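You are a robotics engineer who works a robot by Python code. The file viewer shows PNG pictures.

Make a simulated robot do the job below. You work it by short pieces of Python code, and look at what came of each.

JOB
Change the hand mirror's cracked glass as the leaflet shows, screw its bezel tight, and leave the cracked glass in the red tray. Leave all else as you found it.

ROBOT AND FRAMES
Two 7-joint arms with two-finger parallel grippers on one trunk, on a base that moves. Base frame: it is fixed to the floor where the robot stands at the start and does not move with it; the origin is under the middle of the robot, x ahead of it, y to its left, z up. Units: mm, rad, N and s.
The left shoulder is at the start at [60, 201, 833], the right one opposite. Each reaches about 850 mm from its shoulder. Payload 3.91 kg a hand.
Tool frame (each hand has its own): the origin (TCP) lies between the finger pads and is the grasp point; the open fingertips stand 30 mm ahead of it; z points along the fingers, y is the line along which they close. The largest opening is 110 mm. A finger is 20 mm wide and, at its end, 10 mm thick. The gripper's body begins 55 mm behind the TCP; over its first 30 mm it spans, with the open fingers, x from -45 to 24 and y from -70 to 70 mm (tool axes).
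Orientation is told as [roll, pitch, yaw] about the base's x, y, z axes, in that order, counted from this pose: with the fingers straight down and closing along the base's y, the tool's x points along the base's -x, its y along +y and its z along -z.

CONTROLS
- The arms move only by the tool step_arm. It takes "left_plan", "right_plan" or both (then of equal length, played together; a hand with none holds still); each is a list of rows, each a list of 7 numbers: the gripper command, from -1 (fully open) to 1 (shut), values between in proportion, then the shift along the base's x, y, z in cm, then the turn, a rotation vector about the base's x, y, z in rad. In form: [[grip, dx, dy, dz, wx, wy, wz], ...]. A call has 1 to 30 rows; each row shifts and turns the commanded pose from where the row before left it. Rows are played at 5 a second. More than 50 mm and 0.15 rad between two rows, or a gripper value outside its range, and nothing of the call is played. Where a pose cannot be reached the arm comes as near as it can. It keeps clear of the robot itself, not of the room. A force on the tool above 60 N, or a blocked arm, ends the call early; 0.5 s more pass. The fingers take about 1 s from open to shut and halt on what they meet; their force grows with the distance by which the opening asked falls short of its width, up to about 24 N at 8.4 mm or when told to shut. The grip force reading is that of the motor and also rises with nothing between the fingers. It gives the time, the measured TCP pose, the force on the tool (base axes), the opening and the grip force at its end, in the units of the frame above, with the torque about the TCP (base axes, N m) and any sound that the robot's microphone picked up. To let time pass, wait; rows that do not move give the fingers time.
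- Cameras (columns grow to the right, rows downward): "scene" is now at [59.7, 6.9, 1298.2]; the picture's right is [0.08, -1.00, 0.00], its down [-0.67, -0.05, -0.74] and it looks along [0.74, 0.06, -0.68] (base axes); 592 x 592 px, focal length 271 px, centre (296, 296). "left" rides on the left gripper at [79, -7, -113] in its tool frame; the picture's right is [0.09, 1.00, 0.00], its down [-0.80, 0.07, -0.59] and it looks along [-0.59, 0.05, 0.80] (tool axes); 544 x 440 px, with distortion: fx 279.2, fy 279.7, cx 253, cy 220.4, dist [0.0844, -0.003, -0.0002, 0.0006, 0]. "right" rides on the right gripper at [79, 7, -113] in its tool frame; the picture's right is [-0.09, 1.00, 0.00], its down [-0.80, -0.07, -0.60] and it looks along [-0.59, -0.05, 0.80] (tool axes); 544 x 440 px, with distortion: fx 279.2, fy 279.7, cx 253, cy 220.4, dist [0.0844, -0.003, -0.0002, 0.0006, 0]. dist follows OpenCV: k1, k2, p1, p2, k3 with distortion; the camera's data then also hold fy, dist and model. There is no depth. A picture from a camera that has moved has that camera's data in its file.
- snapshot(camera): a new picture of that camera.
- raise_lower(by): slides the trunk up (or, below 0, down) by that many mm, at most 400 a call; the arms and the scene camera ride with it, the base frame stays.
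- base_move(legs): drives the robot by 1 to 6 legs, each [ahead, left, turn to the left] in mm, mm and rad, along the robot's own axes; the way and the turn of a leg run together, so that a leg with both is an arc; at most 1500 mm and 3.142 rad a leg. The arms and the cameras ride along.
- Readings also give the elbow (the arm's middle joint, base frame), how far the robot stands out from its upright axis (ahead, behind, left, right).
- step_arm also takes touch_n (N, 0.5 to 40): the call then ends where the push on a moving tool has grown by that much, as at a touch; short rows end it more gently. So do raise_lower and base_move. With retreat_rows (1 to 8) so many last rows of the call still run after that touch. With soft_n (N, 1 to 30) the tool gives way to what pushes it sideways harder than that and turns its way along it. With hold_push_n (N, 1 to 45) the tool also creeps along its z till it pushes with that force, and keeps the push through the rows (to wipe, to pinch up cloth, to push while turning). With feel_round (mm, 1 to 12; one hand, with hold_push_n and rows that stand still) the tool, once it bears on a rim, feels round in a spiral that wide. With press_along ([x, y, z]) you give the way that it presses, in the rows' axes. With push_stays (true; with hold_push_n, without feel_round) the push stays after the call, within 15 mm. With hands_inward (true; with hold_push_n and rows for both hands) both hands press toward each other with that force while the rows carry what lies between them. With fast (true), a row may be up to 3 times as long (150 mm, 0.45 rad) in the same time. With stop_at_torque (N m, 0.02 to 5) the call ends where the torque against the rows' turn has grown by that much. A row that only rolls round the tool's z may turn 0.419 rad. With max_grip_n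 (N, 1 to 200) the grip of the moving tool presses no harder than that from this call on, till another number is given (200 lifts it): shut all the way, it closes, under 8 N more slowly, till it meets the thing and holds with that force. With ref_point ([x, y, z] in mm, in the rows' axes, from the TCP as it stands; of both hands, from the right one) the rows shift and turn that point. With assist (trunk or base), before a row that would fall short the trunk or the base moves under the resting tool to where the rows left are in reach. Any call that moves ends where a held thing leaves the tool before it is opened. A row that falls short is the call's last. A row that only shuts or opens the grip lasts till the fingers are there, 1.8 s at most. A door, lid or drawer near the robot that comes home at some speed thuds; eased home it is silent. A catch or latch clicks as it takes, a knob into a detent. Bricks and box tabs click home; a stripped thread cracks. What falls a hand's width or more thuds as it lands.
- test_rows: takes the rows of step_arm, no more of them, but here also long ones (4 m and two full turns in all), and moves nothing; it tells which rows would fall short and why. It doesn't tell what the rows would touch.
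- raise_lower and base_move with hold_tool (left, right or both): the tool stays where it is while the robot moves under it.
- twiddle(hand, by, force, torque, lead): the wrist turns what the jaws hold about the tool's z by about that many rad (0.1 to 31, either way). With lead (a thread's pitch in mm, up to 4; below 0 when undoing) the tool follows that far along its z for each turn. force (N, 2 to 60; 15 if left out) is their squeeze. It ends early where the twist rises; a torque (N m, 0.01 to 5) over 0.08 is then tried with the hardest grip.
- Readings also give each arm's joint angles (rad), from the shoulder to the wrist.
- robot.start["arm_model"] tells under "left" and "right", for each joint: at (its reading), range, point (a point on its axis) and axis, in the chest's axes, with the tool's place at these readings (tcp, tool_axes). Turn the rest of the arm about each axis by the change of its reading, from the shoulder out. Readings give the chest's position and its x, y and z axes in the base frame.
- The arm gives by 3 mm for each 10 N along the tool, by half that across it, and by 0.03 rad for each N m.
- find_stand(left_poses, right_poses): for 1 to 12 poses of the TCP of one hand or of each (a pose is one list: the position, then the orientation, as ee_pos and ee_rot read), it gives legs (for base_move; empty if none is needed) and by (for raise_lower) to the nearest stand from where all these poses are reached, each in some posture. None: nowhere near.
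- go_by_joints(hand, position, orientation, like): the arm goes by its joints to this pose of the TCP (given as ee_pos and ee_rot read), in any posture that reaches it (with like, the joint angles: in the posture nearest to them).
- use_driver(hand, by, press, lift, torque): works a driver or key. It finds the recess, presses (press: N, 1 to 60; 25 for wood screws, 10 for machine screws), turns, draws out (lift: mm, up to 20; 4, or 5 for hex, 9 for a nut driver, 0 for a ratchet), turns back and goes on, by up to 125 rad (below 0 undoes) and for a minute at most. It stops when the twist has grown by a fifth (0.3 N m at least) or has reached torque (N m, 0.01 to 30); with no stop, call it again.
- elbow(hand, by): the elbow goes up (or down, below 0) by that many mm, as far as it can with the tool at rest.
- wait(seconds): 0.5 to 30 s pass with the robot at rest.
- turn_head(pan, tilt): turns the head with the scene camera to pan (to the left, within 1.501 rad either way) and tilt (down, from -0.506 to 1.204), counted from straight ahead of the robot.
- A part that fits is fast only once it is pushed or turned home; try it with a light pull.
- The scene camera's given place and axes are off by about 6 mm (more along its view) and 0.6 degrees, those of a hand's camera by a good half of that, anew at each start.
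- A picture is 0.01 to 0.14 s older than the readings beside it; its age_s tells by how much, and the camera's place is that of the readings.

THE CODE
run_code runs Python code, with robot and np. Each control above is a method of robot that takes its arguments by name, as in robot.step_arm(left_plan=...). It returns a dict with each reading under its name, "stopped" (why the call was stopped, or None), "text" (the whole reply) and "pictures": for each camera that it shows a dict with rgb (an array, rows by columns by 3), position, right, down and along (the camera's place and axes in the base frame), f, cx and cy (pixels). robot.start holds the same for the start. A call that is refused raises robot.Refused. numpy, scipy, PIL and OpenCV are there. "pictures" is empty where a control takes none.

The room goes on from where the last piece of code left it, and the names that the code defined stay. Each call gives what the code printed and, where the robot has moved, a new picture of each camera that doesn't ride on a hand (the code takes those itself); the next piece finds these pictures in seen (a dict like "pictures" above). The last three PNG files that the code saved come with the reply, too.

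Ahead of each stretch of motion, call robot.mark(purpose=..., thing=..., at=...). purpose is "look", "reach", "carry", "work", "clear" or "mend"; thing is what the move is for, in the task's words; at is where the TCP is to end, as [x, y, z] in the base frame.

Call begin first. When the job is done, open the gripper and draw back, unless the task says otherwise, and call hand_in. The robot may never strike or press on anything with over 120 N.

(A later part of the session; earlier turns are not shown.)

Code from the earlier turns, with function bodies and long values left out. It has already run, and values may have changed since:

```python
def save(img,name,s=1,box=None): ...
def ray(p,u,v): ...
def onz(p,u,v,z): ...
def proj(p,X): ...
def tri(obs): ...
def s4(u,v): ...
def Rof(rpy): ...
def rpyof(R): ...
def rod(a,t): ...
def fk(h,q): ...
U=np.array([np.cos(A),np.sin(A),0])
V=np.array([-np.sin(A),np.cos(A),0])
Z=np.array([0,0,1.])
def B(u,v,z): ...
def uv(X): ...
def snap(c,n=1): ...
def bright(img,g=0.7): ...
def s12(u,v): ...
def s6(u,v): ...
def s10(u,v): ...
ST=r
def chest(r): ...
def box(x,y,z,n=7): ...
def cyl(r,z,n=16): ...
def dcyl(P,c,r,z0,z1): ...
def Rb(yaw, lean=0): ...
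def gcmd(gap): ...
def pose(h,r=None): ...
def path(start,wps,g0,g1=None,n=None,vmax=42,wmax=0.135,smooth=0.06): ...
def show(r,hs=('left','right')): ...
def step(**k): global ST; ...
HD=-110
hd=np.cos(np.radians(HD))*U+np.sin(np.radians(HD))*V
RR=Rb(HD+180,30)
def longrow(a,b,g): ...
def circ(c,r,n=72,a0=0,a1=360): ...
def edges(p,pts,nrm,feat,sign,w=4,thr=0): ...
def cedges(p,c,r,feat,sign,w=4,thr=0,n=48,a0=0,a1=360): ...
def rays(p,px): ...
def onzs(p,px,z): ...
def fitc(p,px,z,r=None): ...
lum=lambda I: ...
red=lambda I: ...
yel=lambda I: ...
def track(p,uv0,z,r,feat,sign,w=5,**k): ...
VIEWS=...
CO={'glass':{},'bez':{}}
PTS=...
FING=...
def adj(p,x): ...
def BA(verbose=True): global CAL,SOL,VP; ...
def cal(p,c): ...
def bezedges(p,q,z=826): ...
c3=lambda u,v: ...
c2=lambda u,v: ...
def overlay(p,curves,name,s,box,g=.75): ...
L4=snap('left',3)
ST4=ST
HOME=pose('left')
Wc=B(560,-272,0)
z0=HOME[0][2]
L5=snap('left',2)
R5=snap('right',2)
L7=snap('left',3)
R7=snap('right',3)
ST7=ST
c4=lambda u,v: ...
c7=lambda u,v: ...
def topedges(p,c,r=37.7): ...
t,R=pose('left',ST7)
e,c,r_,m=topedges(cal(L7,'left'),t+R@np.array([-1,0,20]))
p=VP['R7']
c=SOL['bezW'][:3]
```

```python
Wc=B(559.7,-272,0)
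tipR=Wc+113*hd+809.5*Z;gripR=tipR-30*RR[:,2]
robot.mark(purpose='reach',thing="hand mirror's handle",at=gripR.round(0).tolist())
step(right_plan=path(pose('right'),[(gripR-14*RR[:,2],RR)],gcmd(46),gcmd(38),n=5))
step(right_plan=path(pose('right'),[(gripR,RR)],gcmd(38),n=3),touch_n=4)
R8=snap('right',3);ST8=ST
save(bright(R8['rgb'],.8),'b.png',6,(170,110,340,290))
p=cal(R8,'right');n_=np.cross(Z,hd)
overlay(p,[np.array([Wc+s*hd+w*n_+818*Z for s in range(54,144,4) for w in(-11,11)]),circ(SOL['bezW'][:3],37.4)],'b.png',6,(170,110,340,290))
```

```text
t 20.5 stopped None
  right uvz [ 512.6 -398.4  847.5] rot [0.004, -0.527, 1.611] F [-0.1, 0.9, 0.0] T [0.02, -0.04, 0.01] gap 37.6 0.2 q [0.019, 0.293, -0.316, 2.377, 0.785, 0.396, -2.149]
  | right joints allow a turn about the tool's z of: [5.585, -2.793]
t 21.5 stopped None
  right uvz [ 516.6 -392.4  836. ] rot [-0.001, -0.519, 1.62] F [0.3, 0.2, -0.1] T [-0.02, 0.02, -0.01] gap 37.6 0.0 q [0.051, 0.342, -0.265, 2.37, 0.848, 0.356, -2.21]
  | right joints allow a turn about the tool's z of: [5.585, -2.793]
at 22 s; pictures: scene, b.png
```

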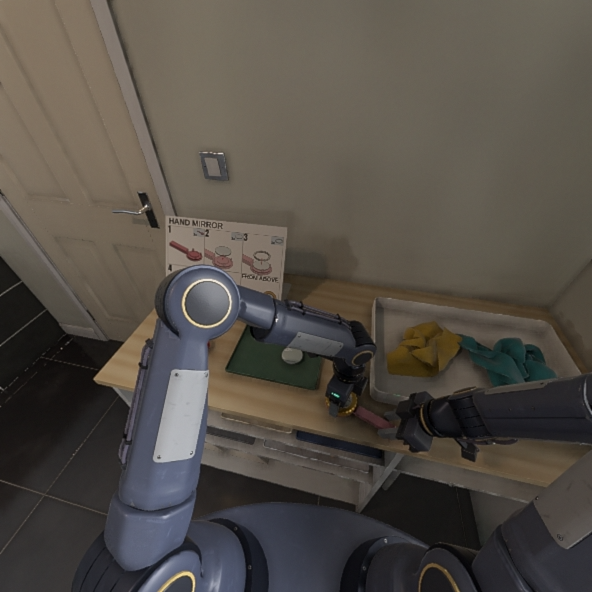

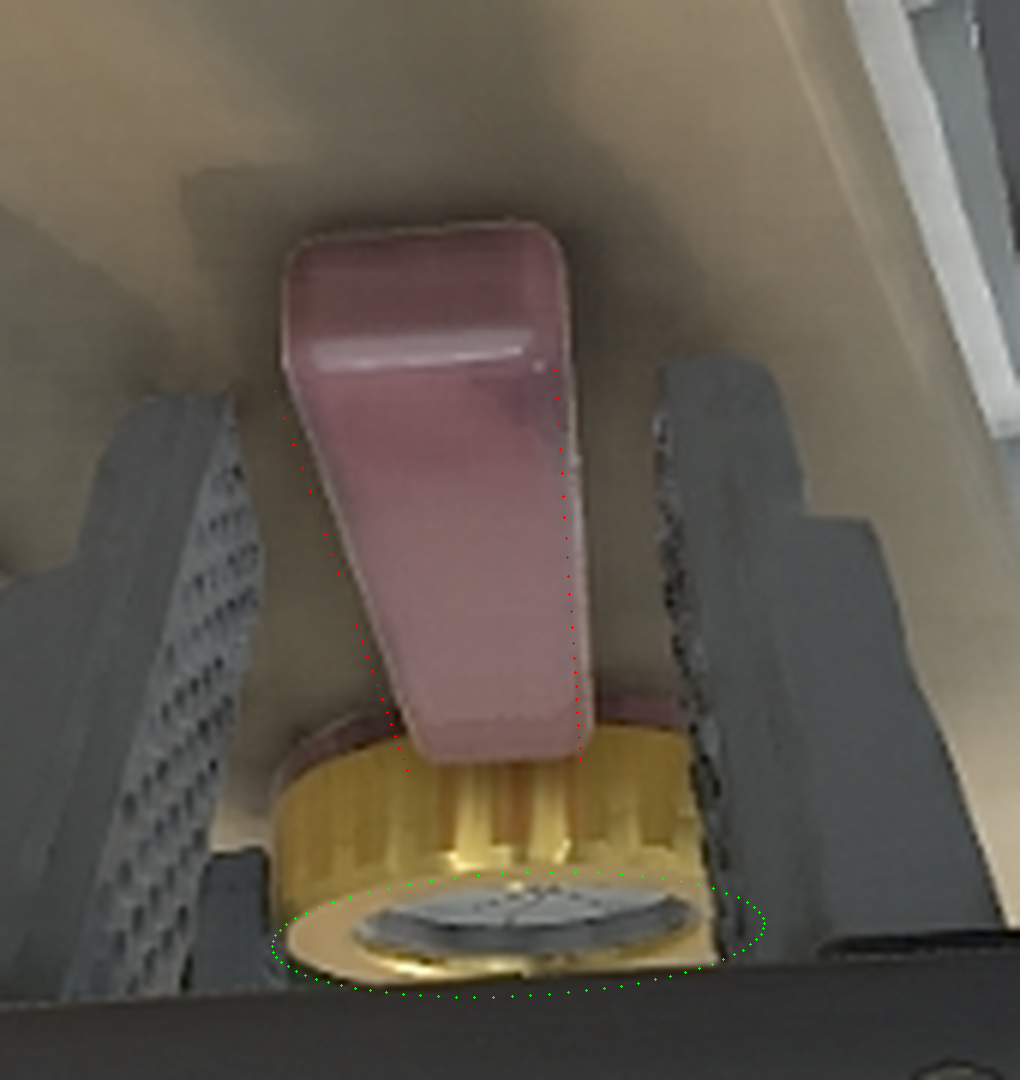

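```python
step(right_plan=[[1,0,0,0,0,0,0]]);show(ST,['left'])
R9=snap('right',3);L9=snap('left',2);ST9=ST
print(robot.test_rows(left_plan=[[1,0,0,0.01,0,0,0.3]]*16)['text'])
robot.mark(purpose='work',thing='bezel',at=pose('left')[0].round(0).tolist())
step(left_plan=[[1,0,0,0.001,0,0,0.04]]*3+[[1,0,0,0.003,0,0,0.1]]*4,stop_at_torque=1.2);show(ST,['right'])
L10=snap('left',2);R10=snap('right',2)
save(np.hstack([bright(L9['rgb'],.8)[90:280,140:370],bright(L10['rgb'],.8)[90:280,140:370]]),'a.png',3)
save(np.hstack([bright(R9['rgb'],.8)[130:290,180:330],bright(R10['rgb'],.8)[130:290,180:330]]),'b.png',4)
```

```text
t 22.3 stopped None
  right uvz [ 516.7 -392.9  836.2] rot [0.004, -0.519, 1.613] F [-0.4, -1.3, 3.4] T [0.06, -0.04, 0.02] gap 23.5 24.0 q [0.054, 0.34, -0.265, 2.37, 0.853, 0.356, -2.206]
  | right joints allow a turn about the tool's z of: [5.585, -2.793]
t 22.3 stopped None
  left uvz [ 560.5 -270.9  842.5] rot [0.002, 0.002, -1.528] F [0.7, 0.6, -0.8] T [0.04, 0.06, -0.02] gap 77.4 23.6 q [-0.421, 0.948, 0.37, 1.649, -0.721, 0.962, -0.855]
  | right joints allow a turn about the tool's z of: [5.585, -2.793]
every row is in reach
t 24.2 stopped None
  left uvz [ 560.5 -271.   842.7] rot [0.0, 0.001, -1.006] F [-0.7, 3.6, -3.2] T [0.04, -0.02, -0.08] gap 77.4 23.9 q [-0.501, 0.93, 0.255, 1.644, -0.614, 0.92, -0.407]
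  | left joints allow a turn about the tool's z of: [2.967, -4.538]
t 24.2 stopped None
  right uvz [ 518.3 -393.5  835.6] rot [0.004, -0.519, 1.613] F [0.6, -2.6, 2.7] T [0.07, 0.04, 0.02] gap 23.5 24.0 q [0.052, 0.34, -0.269, 2.368, 0.85, 0.36, -2.204]
  | left joints allow a turn about the tool's z of: [2.967, -4.538]
at 24 s; pictures: scene, a.png, b.png
```

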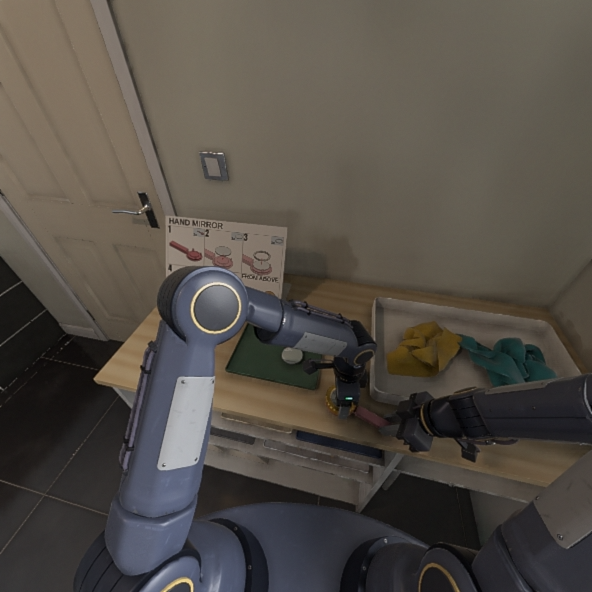

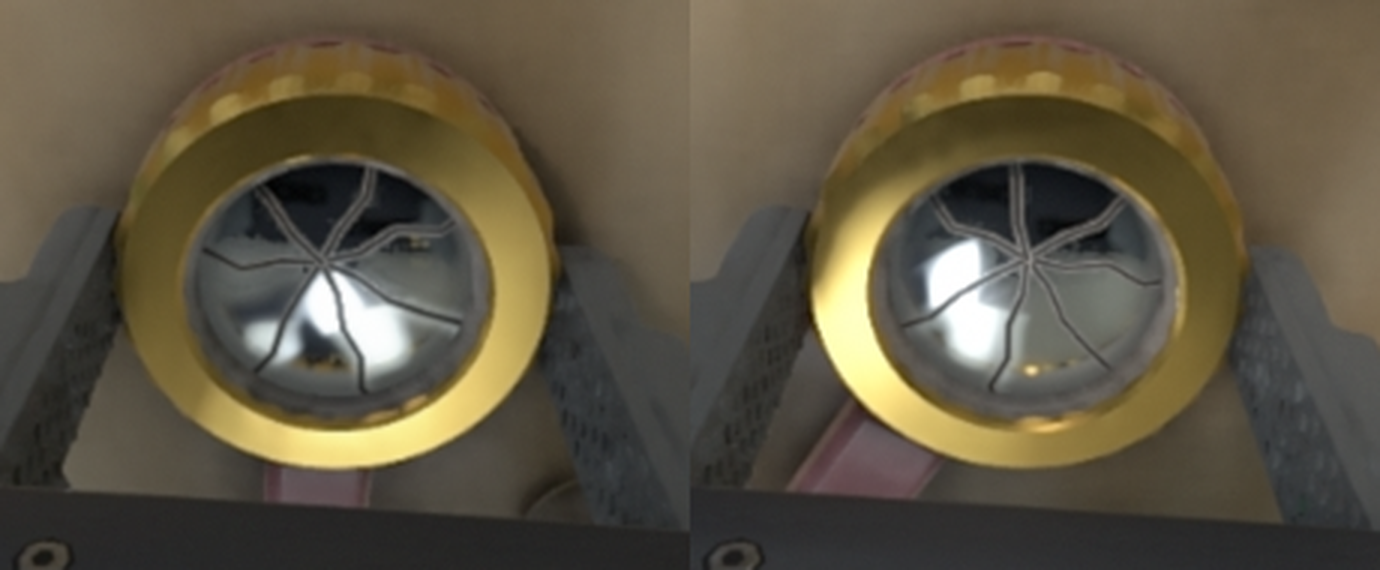

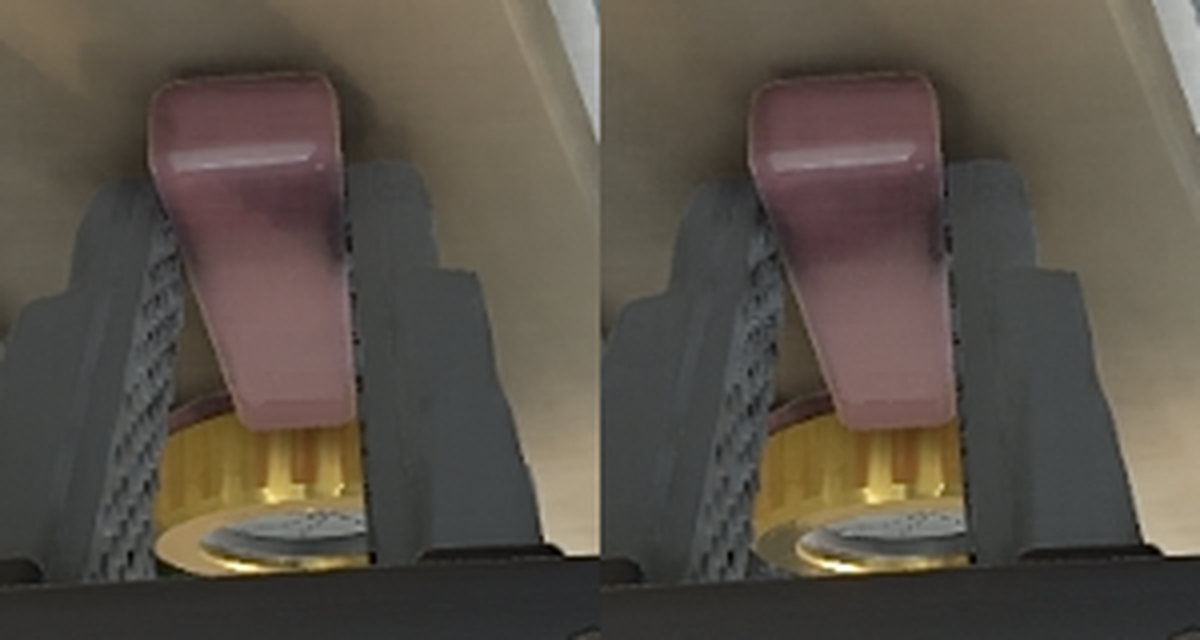

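```python
def spin(ang,dz,g=1,w=0.33):
    n=int(np.ceil(abs(ang)/w+1));k=np.ones(n);k[[0,-1]]=.5;k/=k.sum()
    return [[g,0,0,dz/10*x,0,0,ang*x] for x in k]
step(left_plan=spin(1.75,0.2),stop_at_torque=0.8);show(ST,['right'])
L11=snap('left',2);R11=snap('right',2);ST11=ST;S11=snap('scene',2)
save(bright(L11['rgb'],.8),'a.png',2);save(bright(S11['rgb'],.6),'b.png',6,(290,320,490,470))
```

```text
t 25.6 stopped stopped in row 5 (left hand): the torque grew by the amount asked; the commanded pose is now the measured one
  left uvz [ 560.6 -271.6  844.2] rot [-0.011, 0.008, -0.266] F [0.5, 1.2, 2.1] T [-0.13, -0.03, 0.04] gap 77.3 24.1 q [-0.614, 0.909, 0.091, 1.641, -0.438, 0.88, 0.206]
  | left joints allow a turn about the tool's z of: [3.665, -3.84]
  | stopped in row 5 (left hand): the torque grew by the amount asked; the commanded pose is now the measured one
t 25.6 stopped stopped in row 5 (left hand): the torque grew by the amount asked; the commanded pose is now the measured one
  right uvz [ 519.4 -397.   835.3] rot [-0.005, -0.517, 1.619] F [-0.7, 0.5, 0.5] T [-0.05, 0.07, 0.04] gap 23.5 23.8 q [0.054, 0.34, -0.274, 2.361, 0.838, 0.361, -2.204]
  | left joints allow a turn about the tool's z of: [3.665, -3.84]
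  | stopped in row 5 (left hand): the torque grew by the amount asked; the commanded pose is now the measured one
at 26 s; pictures: scene, a.png, b.png
```

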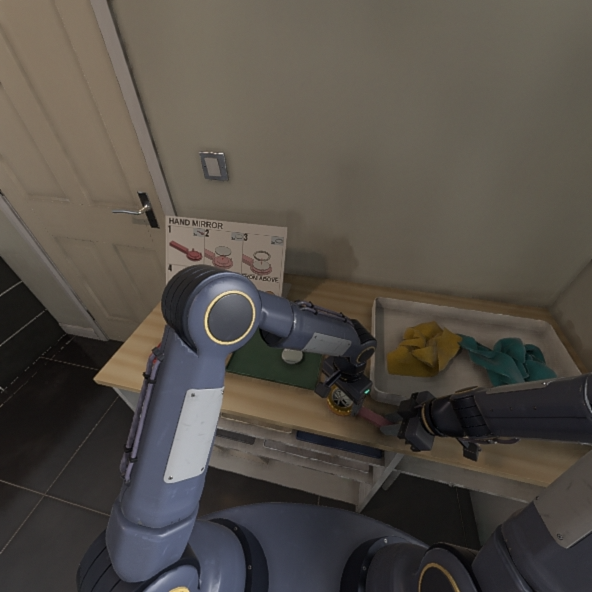

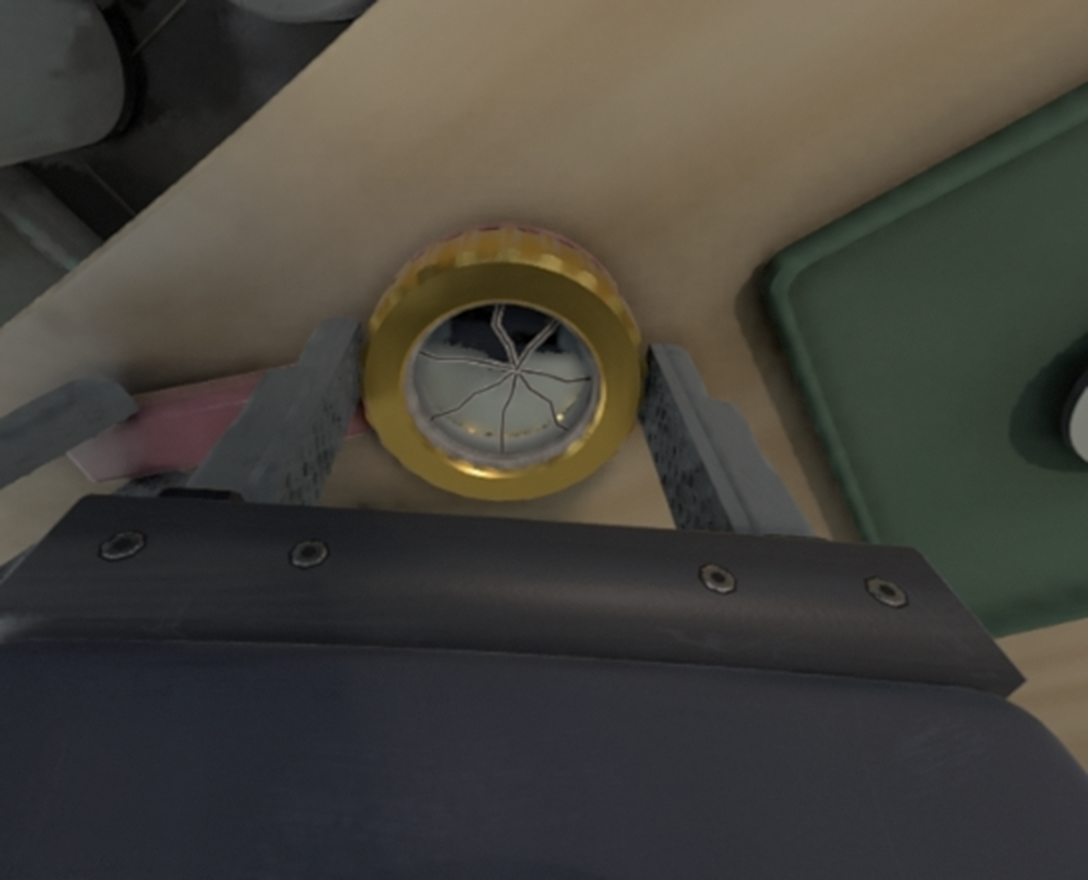

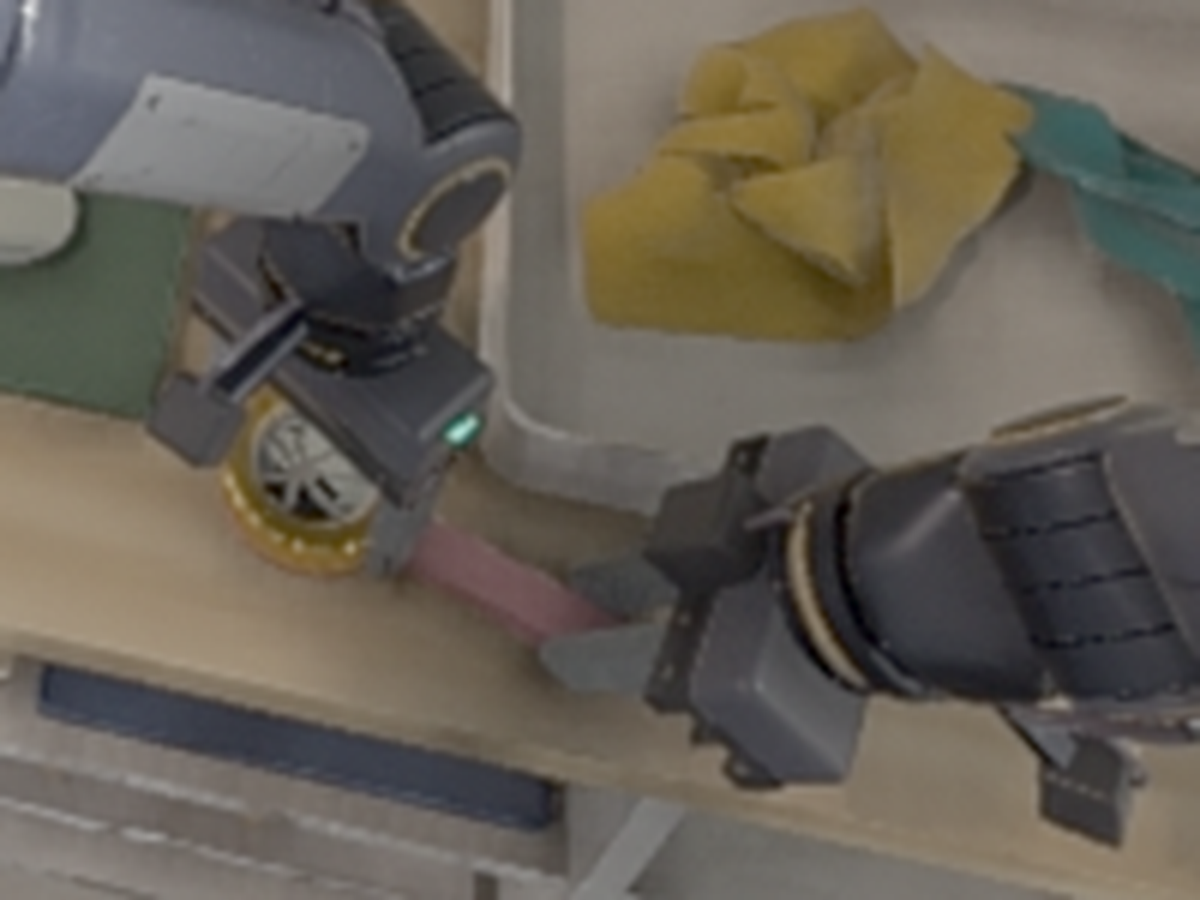

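```python
t,R=pose('left');p=cal(L11,'left')
e,c,r_,m=topedges(p,t+R@np.array([-5,0,16.5]),37.4);print(uv(c),r_,m,R.T@(c-t))
def fit3(p,e,r,z0):
    for _ in range(4):
        c,rr,m=fitc(p,e,z0);z0=p['position'][2]-(p['position'][2]-z0)*r/rr
    return fitc(p,e,z0)[0]
print(uv(fit3(p,e,37.4,827)))
pr_=cal(R11,'right');c8=lambda u,v:(170+u/6,110+v/6)
print('handle end top',[ (uv(X),e) for X,e in [tri([(VP['R7'],*c7(497,120)),(cal(R8,'right'),*c8(422,348))])]])
print('handle root top',[ (uv(X),e) for X,e in [tri([(VP['R7'],*c7(536,476)),(cal(R8,'right'),*c8(506,762))])]])
overlay(p,[circ(c,r_)]+[np.array([c*[1,1,0]+s*hd+w*n_+z*Z for s in range(50,144,4) for w in(-12,12)]) for z in(802,818)],'a.png',4,(0,100,340,270))
overlay(pr_,[circ(c,37.4)]+[np.array([c*[1,1,0]+50*hd+w*n_+z*Z for w in range(-12,13,2)]) for z in(816,818,820,822)],'b.png',10,(205,210,300,285))
```

```text
[ 563.5 -273.8  827.7] 37.52322073864742 0.08814055023381684 [-3.78856487  0.21565043 16.50732002]
[ 563.3 -273.7  828.1]
handle end top [(array([ 515.5, -396. ,  807.7]), [0.6, 0.6])]
handle root top [(array([ 544.9, -312.8,  813.7]), [1.1, 1.1])]
at 26 s; pictures: a.png, b.png
```

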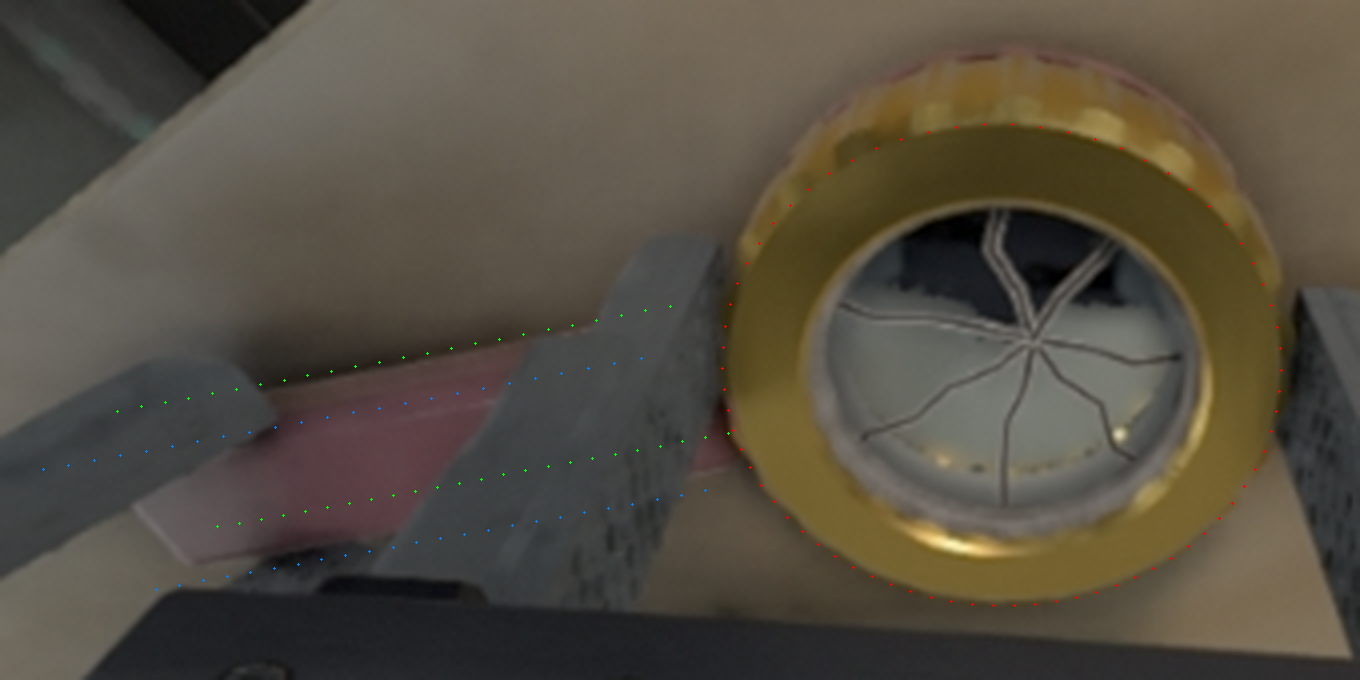

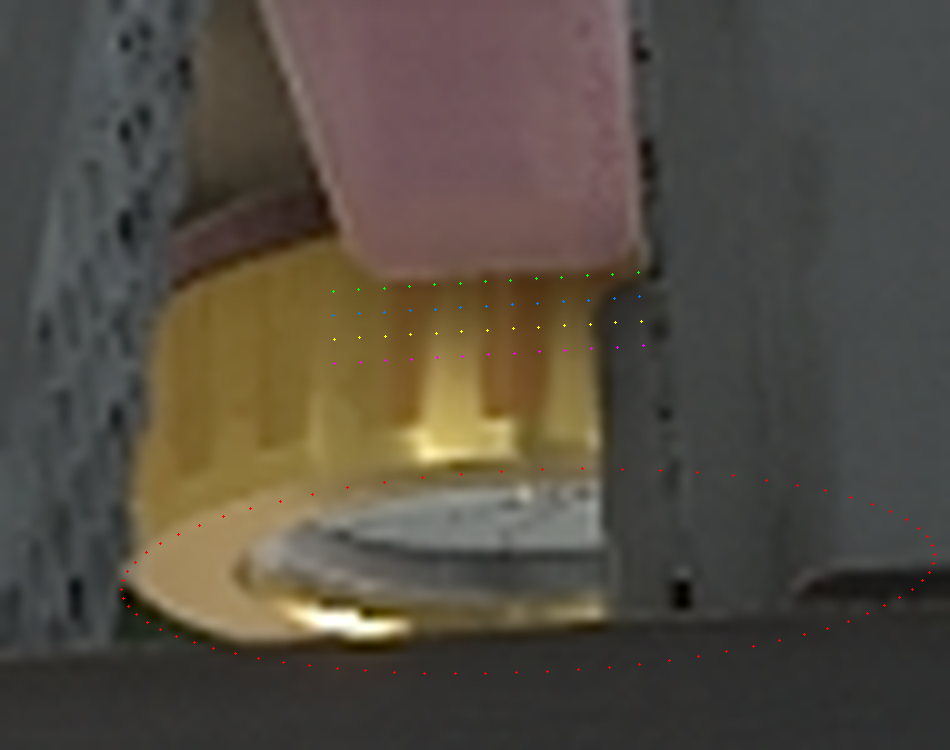

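```python
tgt=B(563.3,-273.7,849.6)
robot.mark(purpose='mend',thing='bezel',at=tgt.round(0).tolist())
go=gcmd(86)
step(left_plan=[[1,0,0,0,0,0,-0.15],[go,0,0,0,0,0,0]])
t,R=pose('left');y=ST['left_ee_rot'][2]
rows=path((t,R),[(tgt,Rof([0,0,y-0.24]))],go,n=2)+[[go,0,0,0,0,0,-0.35]]*8+[[go,0,0,0,0,0,-0.17]]
step(left_plan=rows,stop_at_torque=0.3);show(ST,['right'])
L12=snap('left',2);R12=snap('right',2);ST12=ST
t,R=pose('left');p=cal(L12,'left')
e,c,r_,m=topedges(p,B(563.3,-273.7,827.8),37.4);print(uv(c),r_,m,R.T@(c-t),uv(fit3(p,e,37.4,827)))
overlay(p,[circ(c,r_)],'a.png',4,(100,60,400,270))
save(bright(R12['rgb']),'b.png',10,(205,210,300,285))
```

```text
t 26.2 stopped None
  left uvz [ 558.2 -272.1  843.3] rot [-0.005, 0.008, -0.416] F [-0.3, -0.4, -0.1] T [0.01, -0.02, 0.0] gap 86.2 0.0 q [-0.595, 0.911, 0.12, 1.648, -0.476, 0.881, 0.089]
  | left joints allow a turn about the tool's z of: [3.491, -4.014]
t 28.9 stopped None
  left uvz [ 563.3 -273.   849.7] rot [-0.004, 0.002, 2.657] F [0.3, -0.6, -0.5] T [0.0, 0.0, -0.02] gap 86.2 0.1 q [-0.183, 1.073, 0.754, 1.634, -1.031, 1.18, -2.77]
  | left joints allow a turn about the tool's z of: [0.349, -6.283]
t 28.9 stopped None
  right uvz [ 519.3 -396.6  835.3] rot [-0.006, -0.516, 1.619] F [-0.1, -0.2, 0.4] T [-0.05, 0.03, -0.02] gap 23.5 23.9 q [0.058, 0.342, -0.271, 2.365, 0.843, 0.358, -2.211]
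  | left joints allow a turn about the tool's z of: [0.349, -6.283]
[ 563.8 -276.1  827.8] 36.93693806639467 0.07907364465823719 [ 2.63952478  1.70987486 21.89865856] [ 563.1 -275.4  826.1]
at 29 s; pictures: scene, a.png, b.png
```

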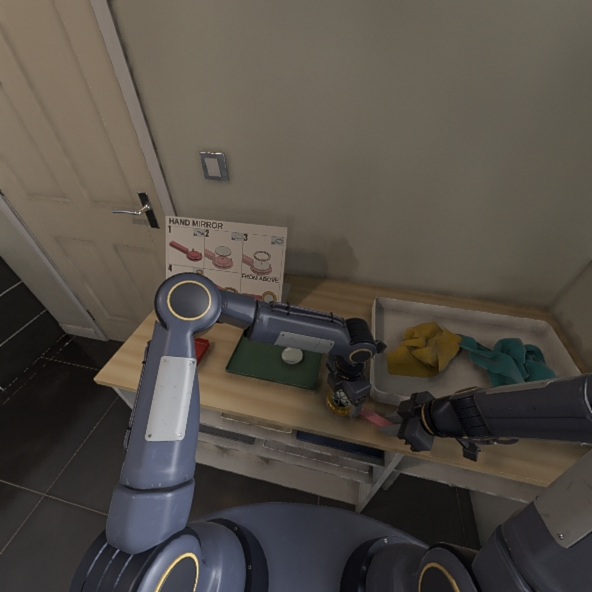

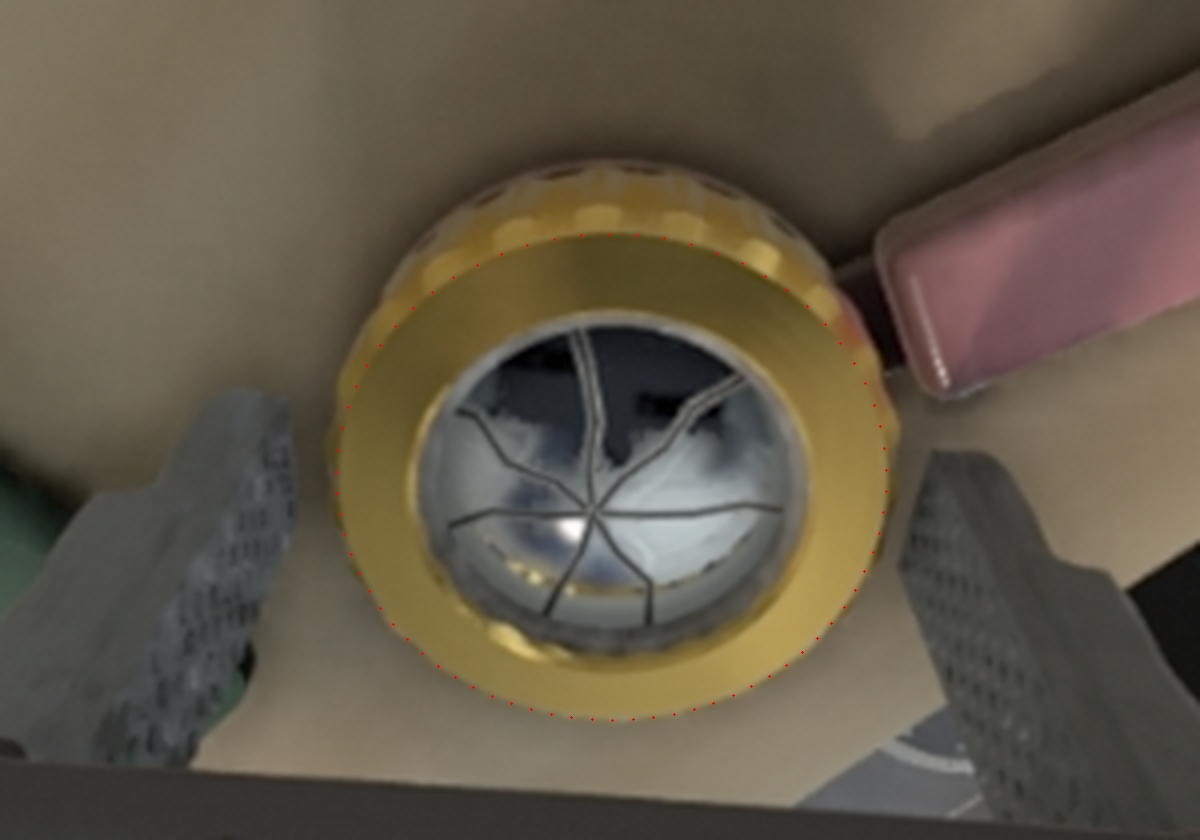

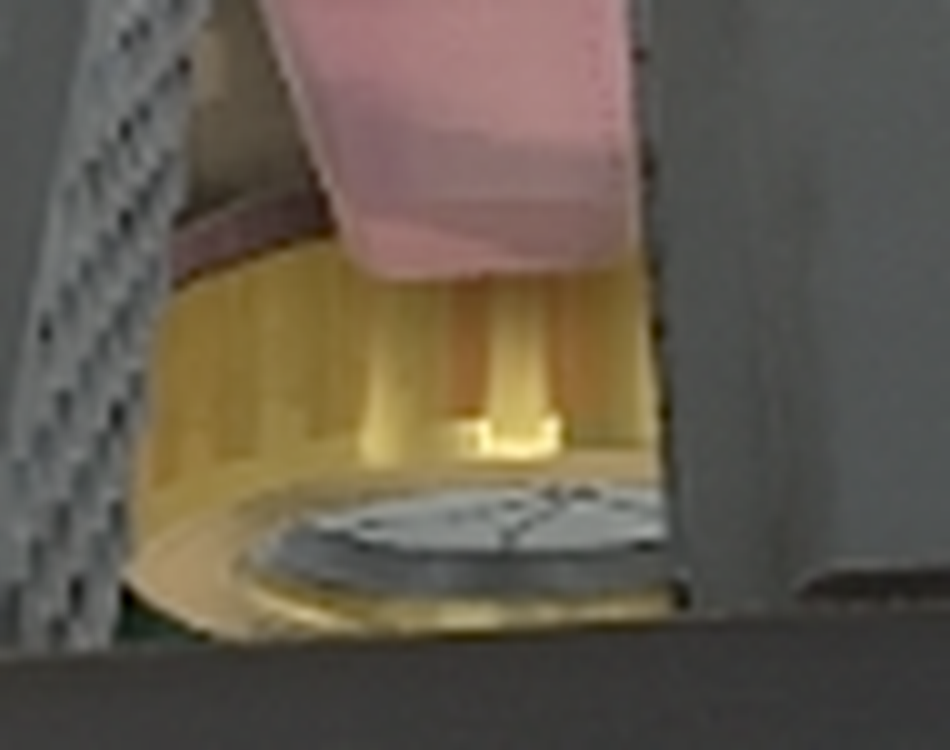

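```python
d=R@np.array([2,1.1,0.6])
robot.mark(purpose='work',thing='bezel',at=(t+d).round(0).tolist())
step(left_plan=[[go,*(d/10),0,0,0],[1,0,0,0,0,0,0]])
L13=snap('left',2);ST13=ST;R13=snap('right',2)
def bez_tool(Lp,STp,z=21.5,x=0):
    t,R=pose('left',STp);p=cal(Lp,'left')
    e,c,r_,m=topedges(p,t+R@np.array([x,0,z]),37.4);c3_=fit3(p,e,37.4,c[2]);print('bezel in tool',(R.T@(c-t)).round(2),round(r_,2),'fit',(R.T@(c3_-t)).round(2),uv(c3_));return c3_
bez_tool(L13,ST13)
step(left_plan=spin(3.2,0.9),stop_at_torque=0.5);show(ST,['right'])
L14=snap('left',2);R14=snap('right',2);ST14=ST
bez_tool(L14,ST14)
save(np.hstack([bright(L13['rgb'],.8)[90:280,140:370],bright(L14['rgb'],.8)[90:280,140:370]]),'a.png',3)
save(np.hstack([bright(x['rgb'],.7)[215:285,210:280] for x in(R13,R14)]),'b.png',10)
```

```text
t 30.2 stopped None
  left uvz [ 564.8 -276.   849.6] rot [-0.002, 0.006, 2.661] F [1.0, 0.9, 0.0] T [0.11, -0.05, -0.01] gap 76.8 23.6 q [-0.187, 1.077, 0.752, 1.628, -1.03, 1.176, -2.766]
  | left joints allow a turn about the tool's z of: [0.349, -6.283]
bezel in tool [ 0.59  1.39 21.5 ] 36.62 fit [-1.08  1.52 24.3 ] [ 563.  -276.3  825.3]
t 33.0 stopped None
  left uvz [ 564.  -273.4  850.2] rot [0.0, 0.007, -0.417] F [-1.4, 3.8, -0.4] T [-0.01, 0.05, -0.07] gap 76.8 23.9 q [-0.6, 0.911, 0.122, 1.62, -0.473, 0.906, 0.079]
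  | left joints allow a turn about the tool's z of: [3.491, -4.014]
t 33.0 stopped None
  right uvz [ 520.5 -399.2  836.8] rot [-0.011, -0.517, 1.616] F [2.9, -3.2, 0.4] T [-0.01, -0.02, -0.19] gap 23.5 23.9 q [0.058, 0.339, -0.271, 2.365, 0.846, 0.354, -2.208]
  | left joints allow a turn about the tool's z of: [3.491, -4.014]
bezel in tool [-1.58  1.43 21.49] 38.1 fit [-0.16  1.31 19.06] [ 565.  -272.6  831.1]
at 33 s; pictures: scene, a.png, b.png
```

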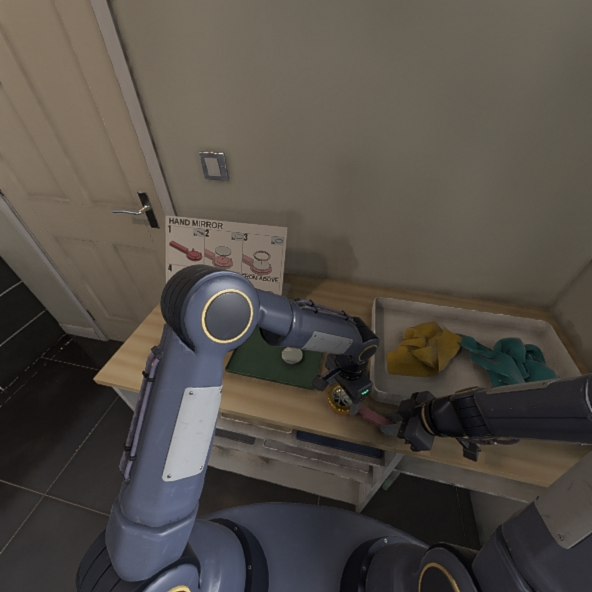

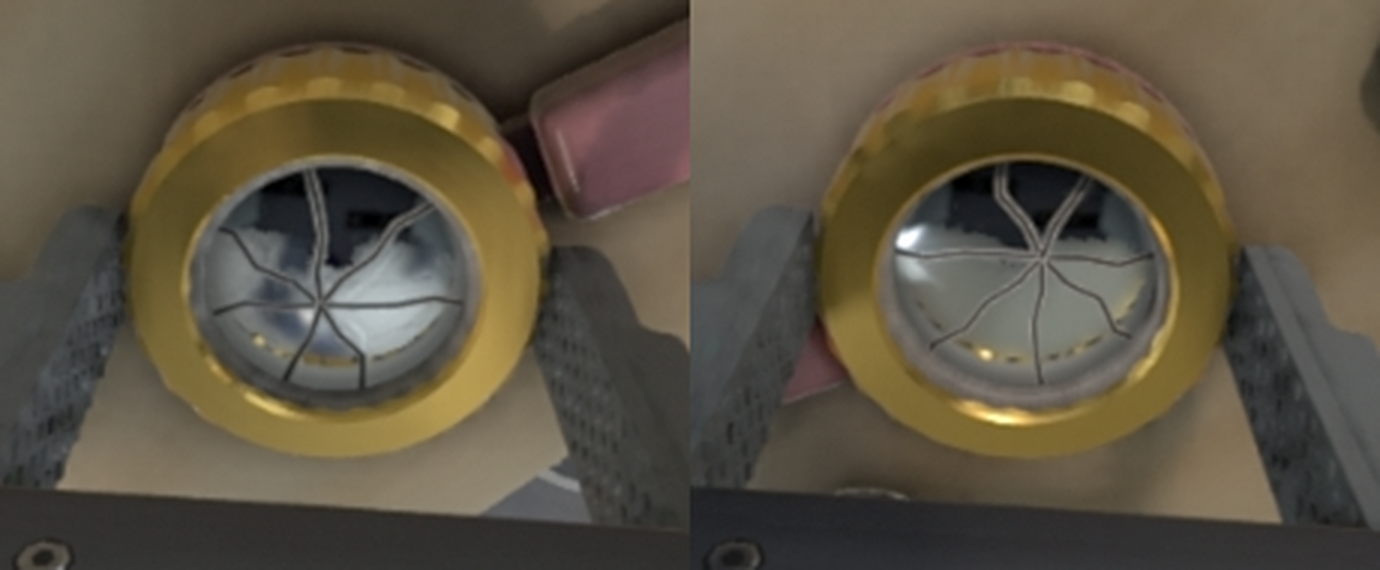

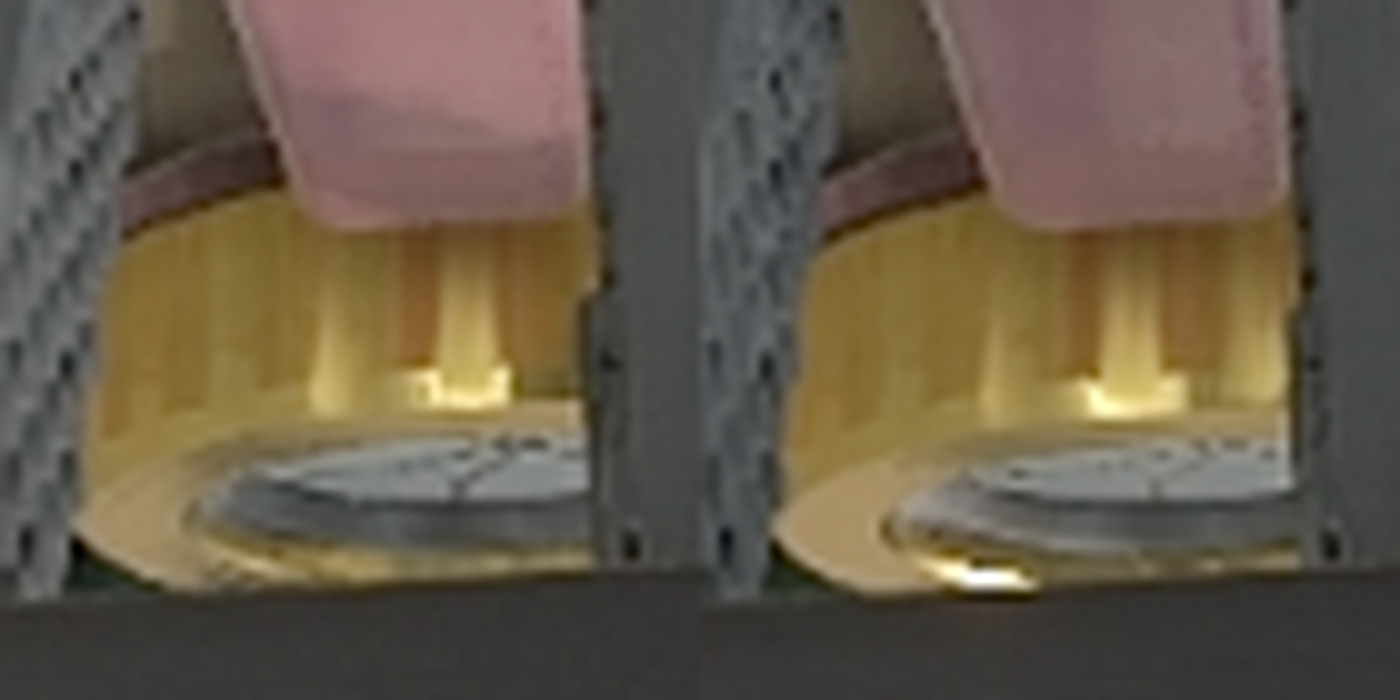

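```python
step(left_plan=spin(3.7,1.0),stop_at_torque=0.5);show(ST,['right'])
L15=snap('left',2);R15=snap('right',2);ST15=ST
save(np.hstack([bright(L14['rgb'],.8)[90:280,140:370],bright(L15['rgb'],.8)[90:280,140:370]]),'a.png',3)
save(np.hstack([bright(x['rgb'],.7)[215:285,210:280] for x in(R14,R15)]),'b.png',10)
def prof(Rp):
    I=Rp['rgb'];g=I[222:250,226:234,1].mean(1)-I[222:250,226:234,2].mean(1);h=(g.min()+np.median(g[-8:]))/2
    i=np.where(g<h)[0][-1];return round(222+i+(h-g[i])/(g[i+1]-g[i]),2)
print([prof(x) for x in(R9,R10,R11,R12,R13,R14,R15)])
```

```text
t 35.9 stopped None
  left uvz [ 564.5 -275.2  850.1] rot [-0.002, -0.001, -3.006] F [-0.9, 2.9, -1.8] T [0.03, 0.03, -0.07] gap 76.6 23.3 q [-1.262, 1.15, -0.895, 1.62, 0.651, 0.965, 2.946]
  | left joints allow a turn about the tool's z of: [6.283, -0.349]
t 35.9 stopped None
  right uvz [ 519.6 -395.9  835.8] rot [-0.008, -0.517, 1.623] F [-0.8, -1.3, 2.7] T [-0.01, 0.01, 0.01] gap 23.4 23.7 q [0.054, 0.339, -0.272, 2.363, 0.84, 0.361, -2.206]
  | left joints allow a turn about the tool's z of: [6.283, -0.349]
[np.float64(235.41), np.float64(235.5), np.float64(235.73), np.float64(235.77), np.float64(235.69), np.float64(236.21), np.float64(237.15)]
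at 36 s; pictures: scene, a.png, b.png
```

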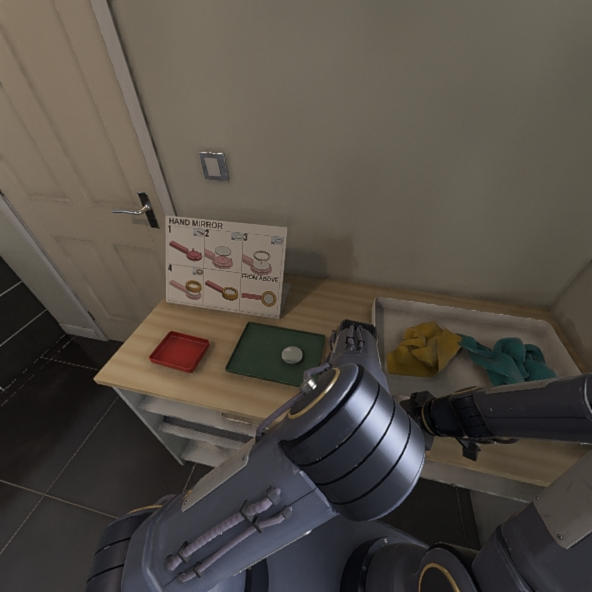

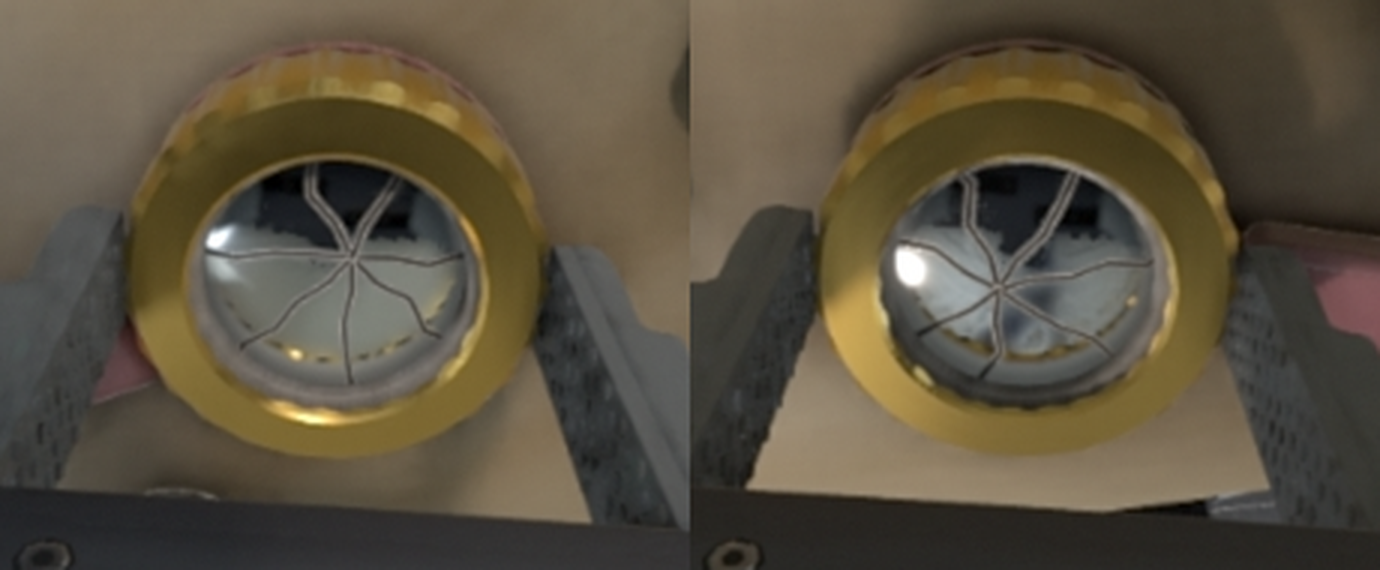

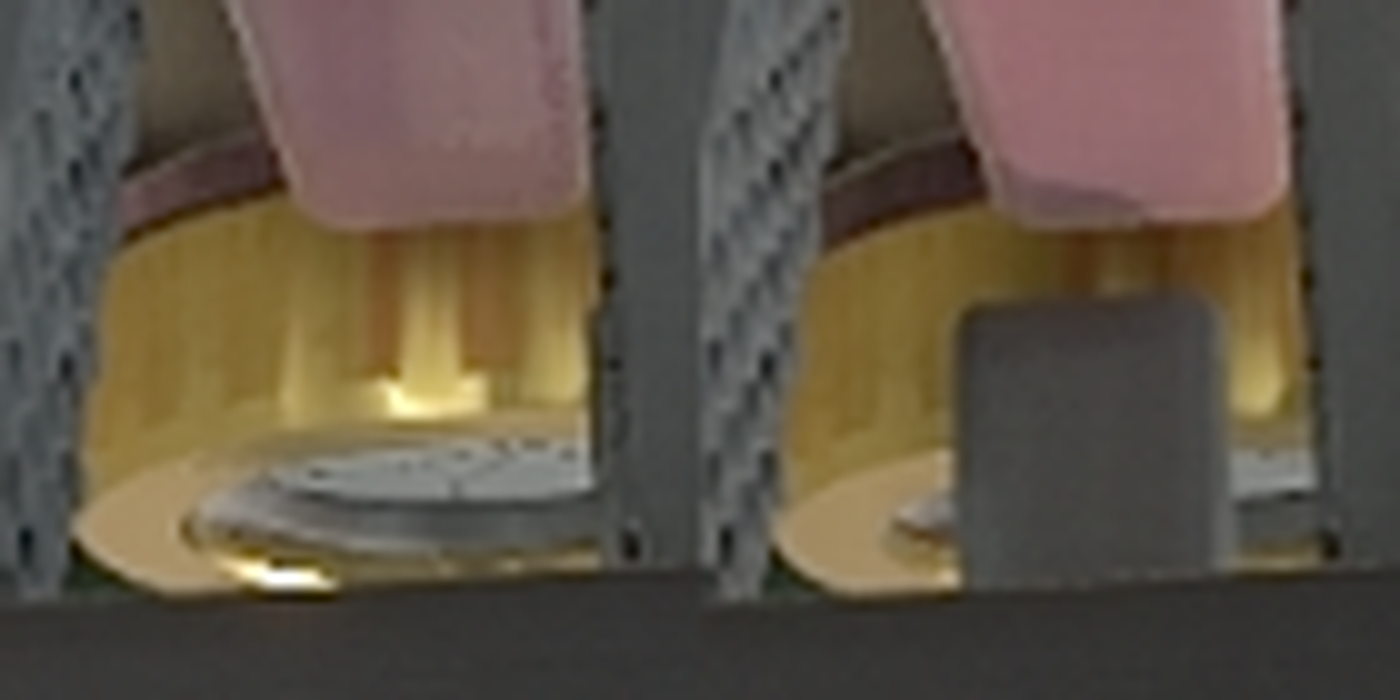

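```python
turned=1.11+6.9
step(left_plan=[[go,0,0,0,0,0,0]]+spin(-6.6,-0.5,go,0.4),stop_at_torque=0.4)
L16=snap('left',2);R16=snap('right',2);ST16=ST
def bez_xy(Lp,STp,z=21.5):
    t,R=pose('left',STp);p=cal(Lp,'left')
    e,c,r_,m=topedges(p,t+R@np.array([0,0,z]),37.4);print('bezel in tool',(R.T@(c-t)).round(2),round(r_,2),uv(c));return c
bez_xy(L16,ST16);print(prof(R16))
save(np.hstack([bright(L13['rgb'],.8)[90:280,140:370],bright(L16['rgb'],.8)[90:280,140:370]]),'a.png',3)
```

```text
t 40.5 stopped None
  left uvz [ 564.  -275.2  852. ] rot [0.002, 0.005, 2.956] F [-0.5, -0.8, -0.2] T [0.01, 0.01, 0.03] gap 85.7 0.1 q [-0.295, 0.997, 0.576, 1.627, -0.874, 1.075, -2.56]
  | left joints allow a turn about the tool's z of: [0.524, -6.283]
bezel in tool [ 0.73 -0.05 21.5 ] 36.76 [ 564.7 -275.6  830.5]
237.17
at 41 s; pictures: scene, a.png
```

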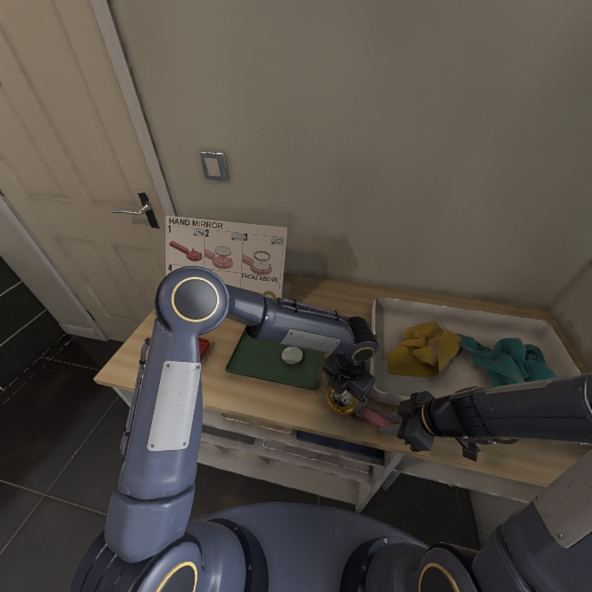

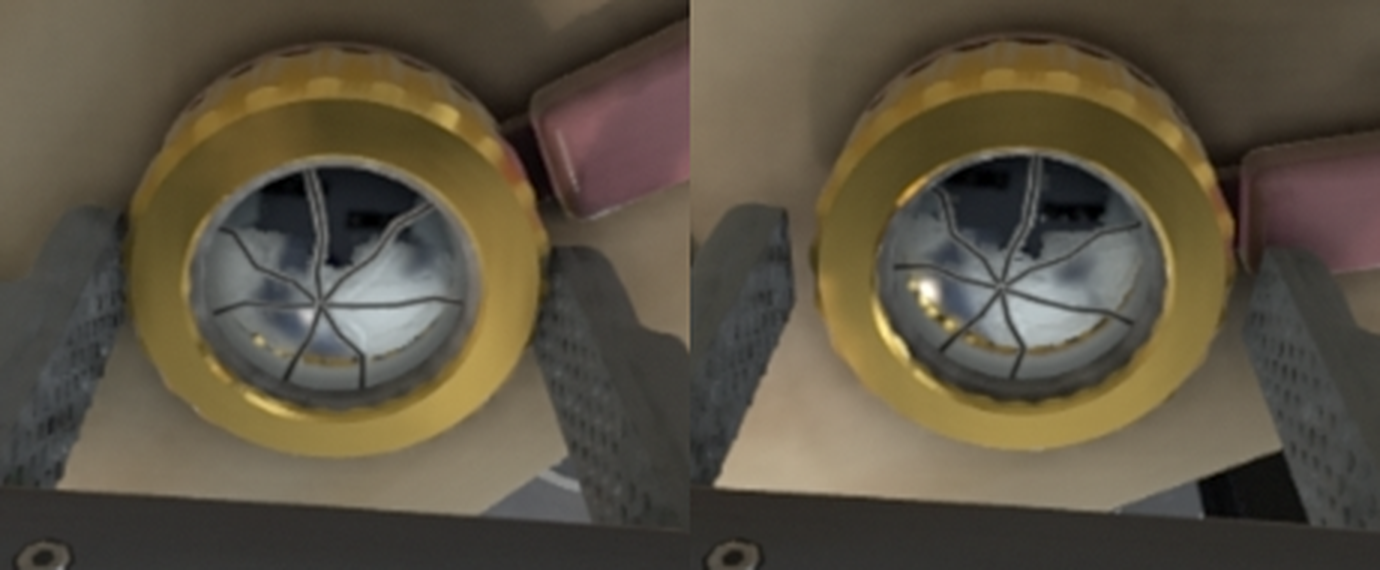

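```python
t,R=pose('left');d=R@np.array([1.0,-0.8,0.5])
step(left_plan=[[go,*(d/10),0,0,0],[1,0,0,0,0,0,0]]+spin(3.3,1.2,1,0.38),stop_at_torque=0.5);show(ST,['right'])
turned+=3.3
L17=snap('left',2);R17=snap('right',2);ST17=ST;print(prof(R17))
save(bright(L17['rgb'],.8)[90:280,140:370],'a.png',3)
save(np.hstack([bright(x['rgb'],.7)[215:285,210:280] for x in(R16,R17)]),'b.png',8)
```

```text
t 43.7 stopped None
  left uvz [ 565.2 -275.1  853.1] rot [0.002, 0.006, -0.019] F [-4.2, 0.8, 2.3] T [-0.01, 0.11, -0.05] gap 77.0 24.5 q [-0.784, 0.915, -0.143, 1.613, -0.208, 0.86, 0.281]
  | left joints allow a turn about the tool's z of: [3.84, -3.665]
t 43.7 stopped None
  right uvz [ 520.9 -397.7  835.3] rot [-0.009, -0.517, 1.605] F [4.6, -0.3, 0.4] T [0.03, 0.0, -0.47] gap 23.5 24.5 q [0.059, 0.342, -0.265, 2.363, 0.857, 0.349, -2.208]
  | left joints allow a turn about the tool's z of: [3.84, -3.665]
237.67
at 44 s; pictures: scene, a.png, b.png
```

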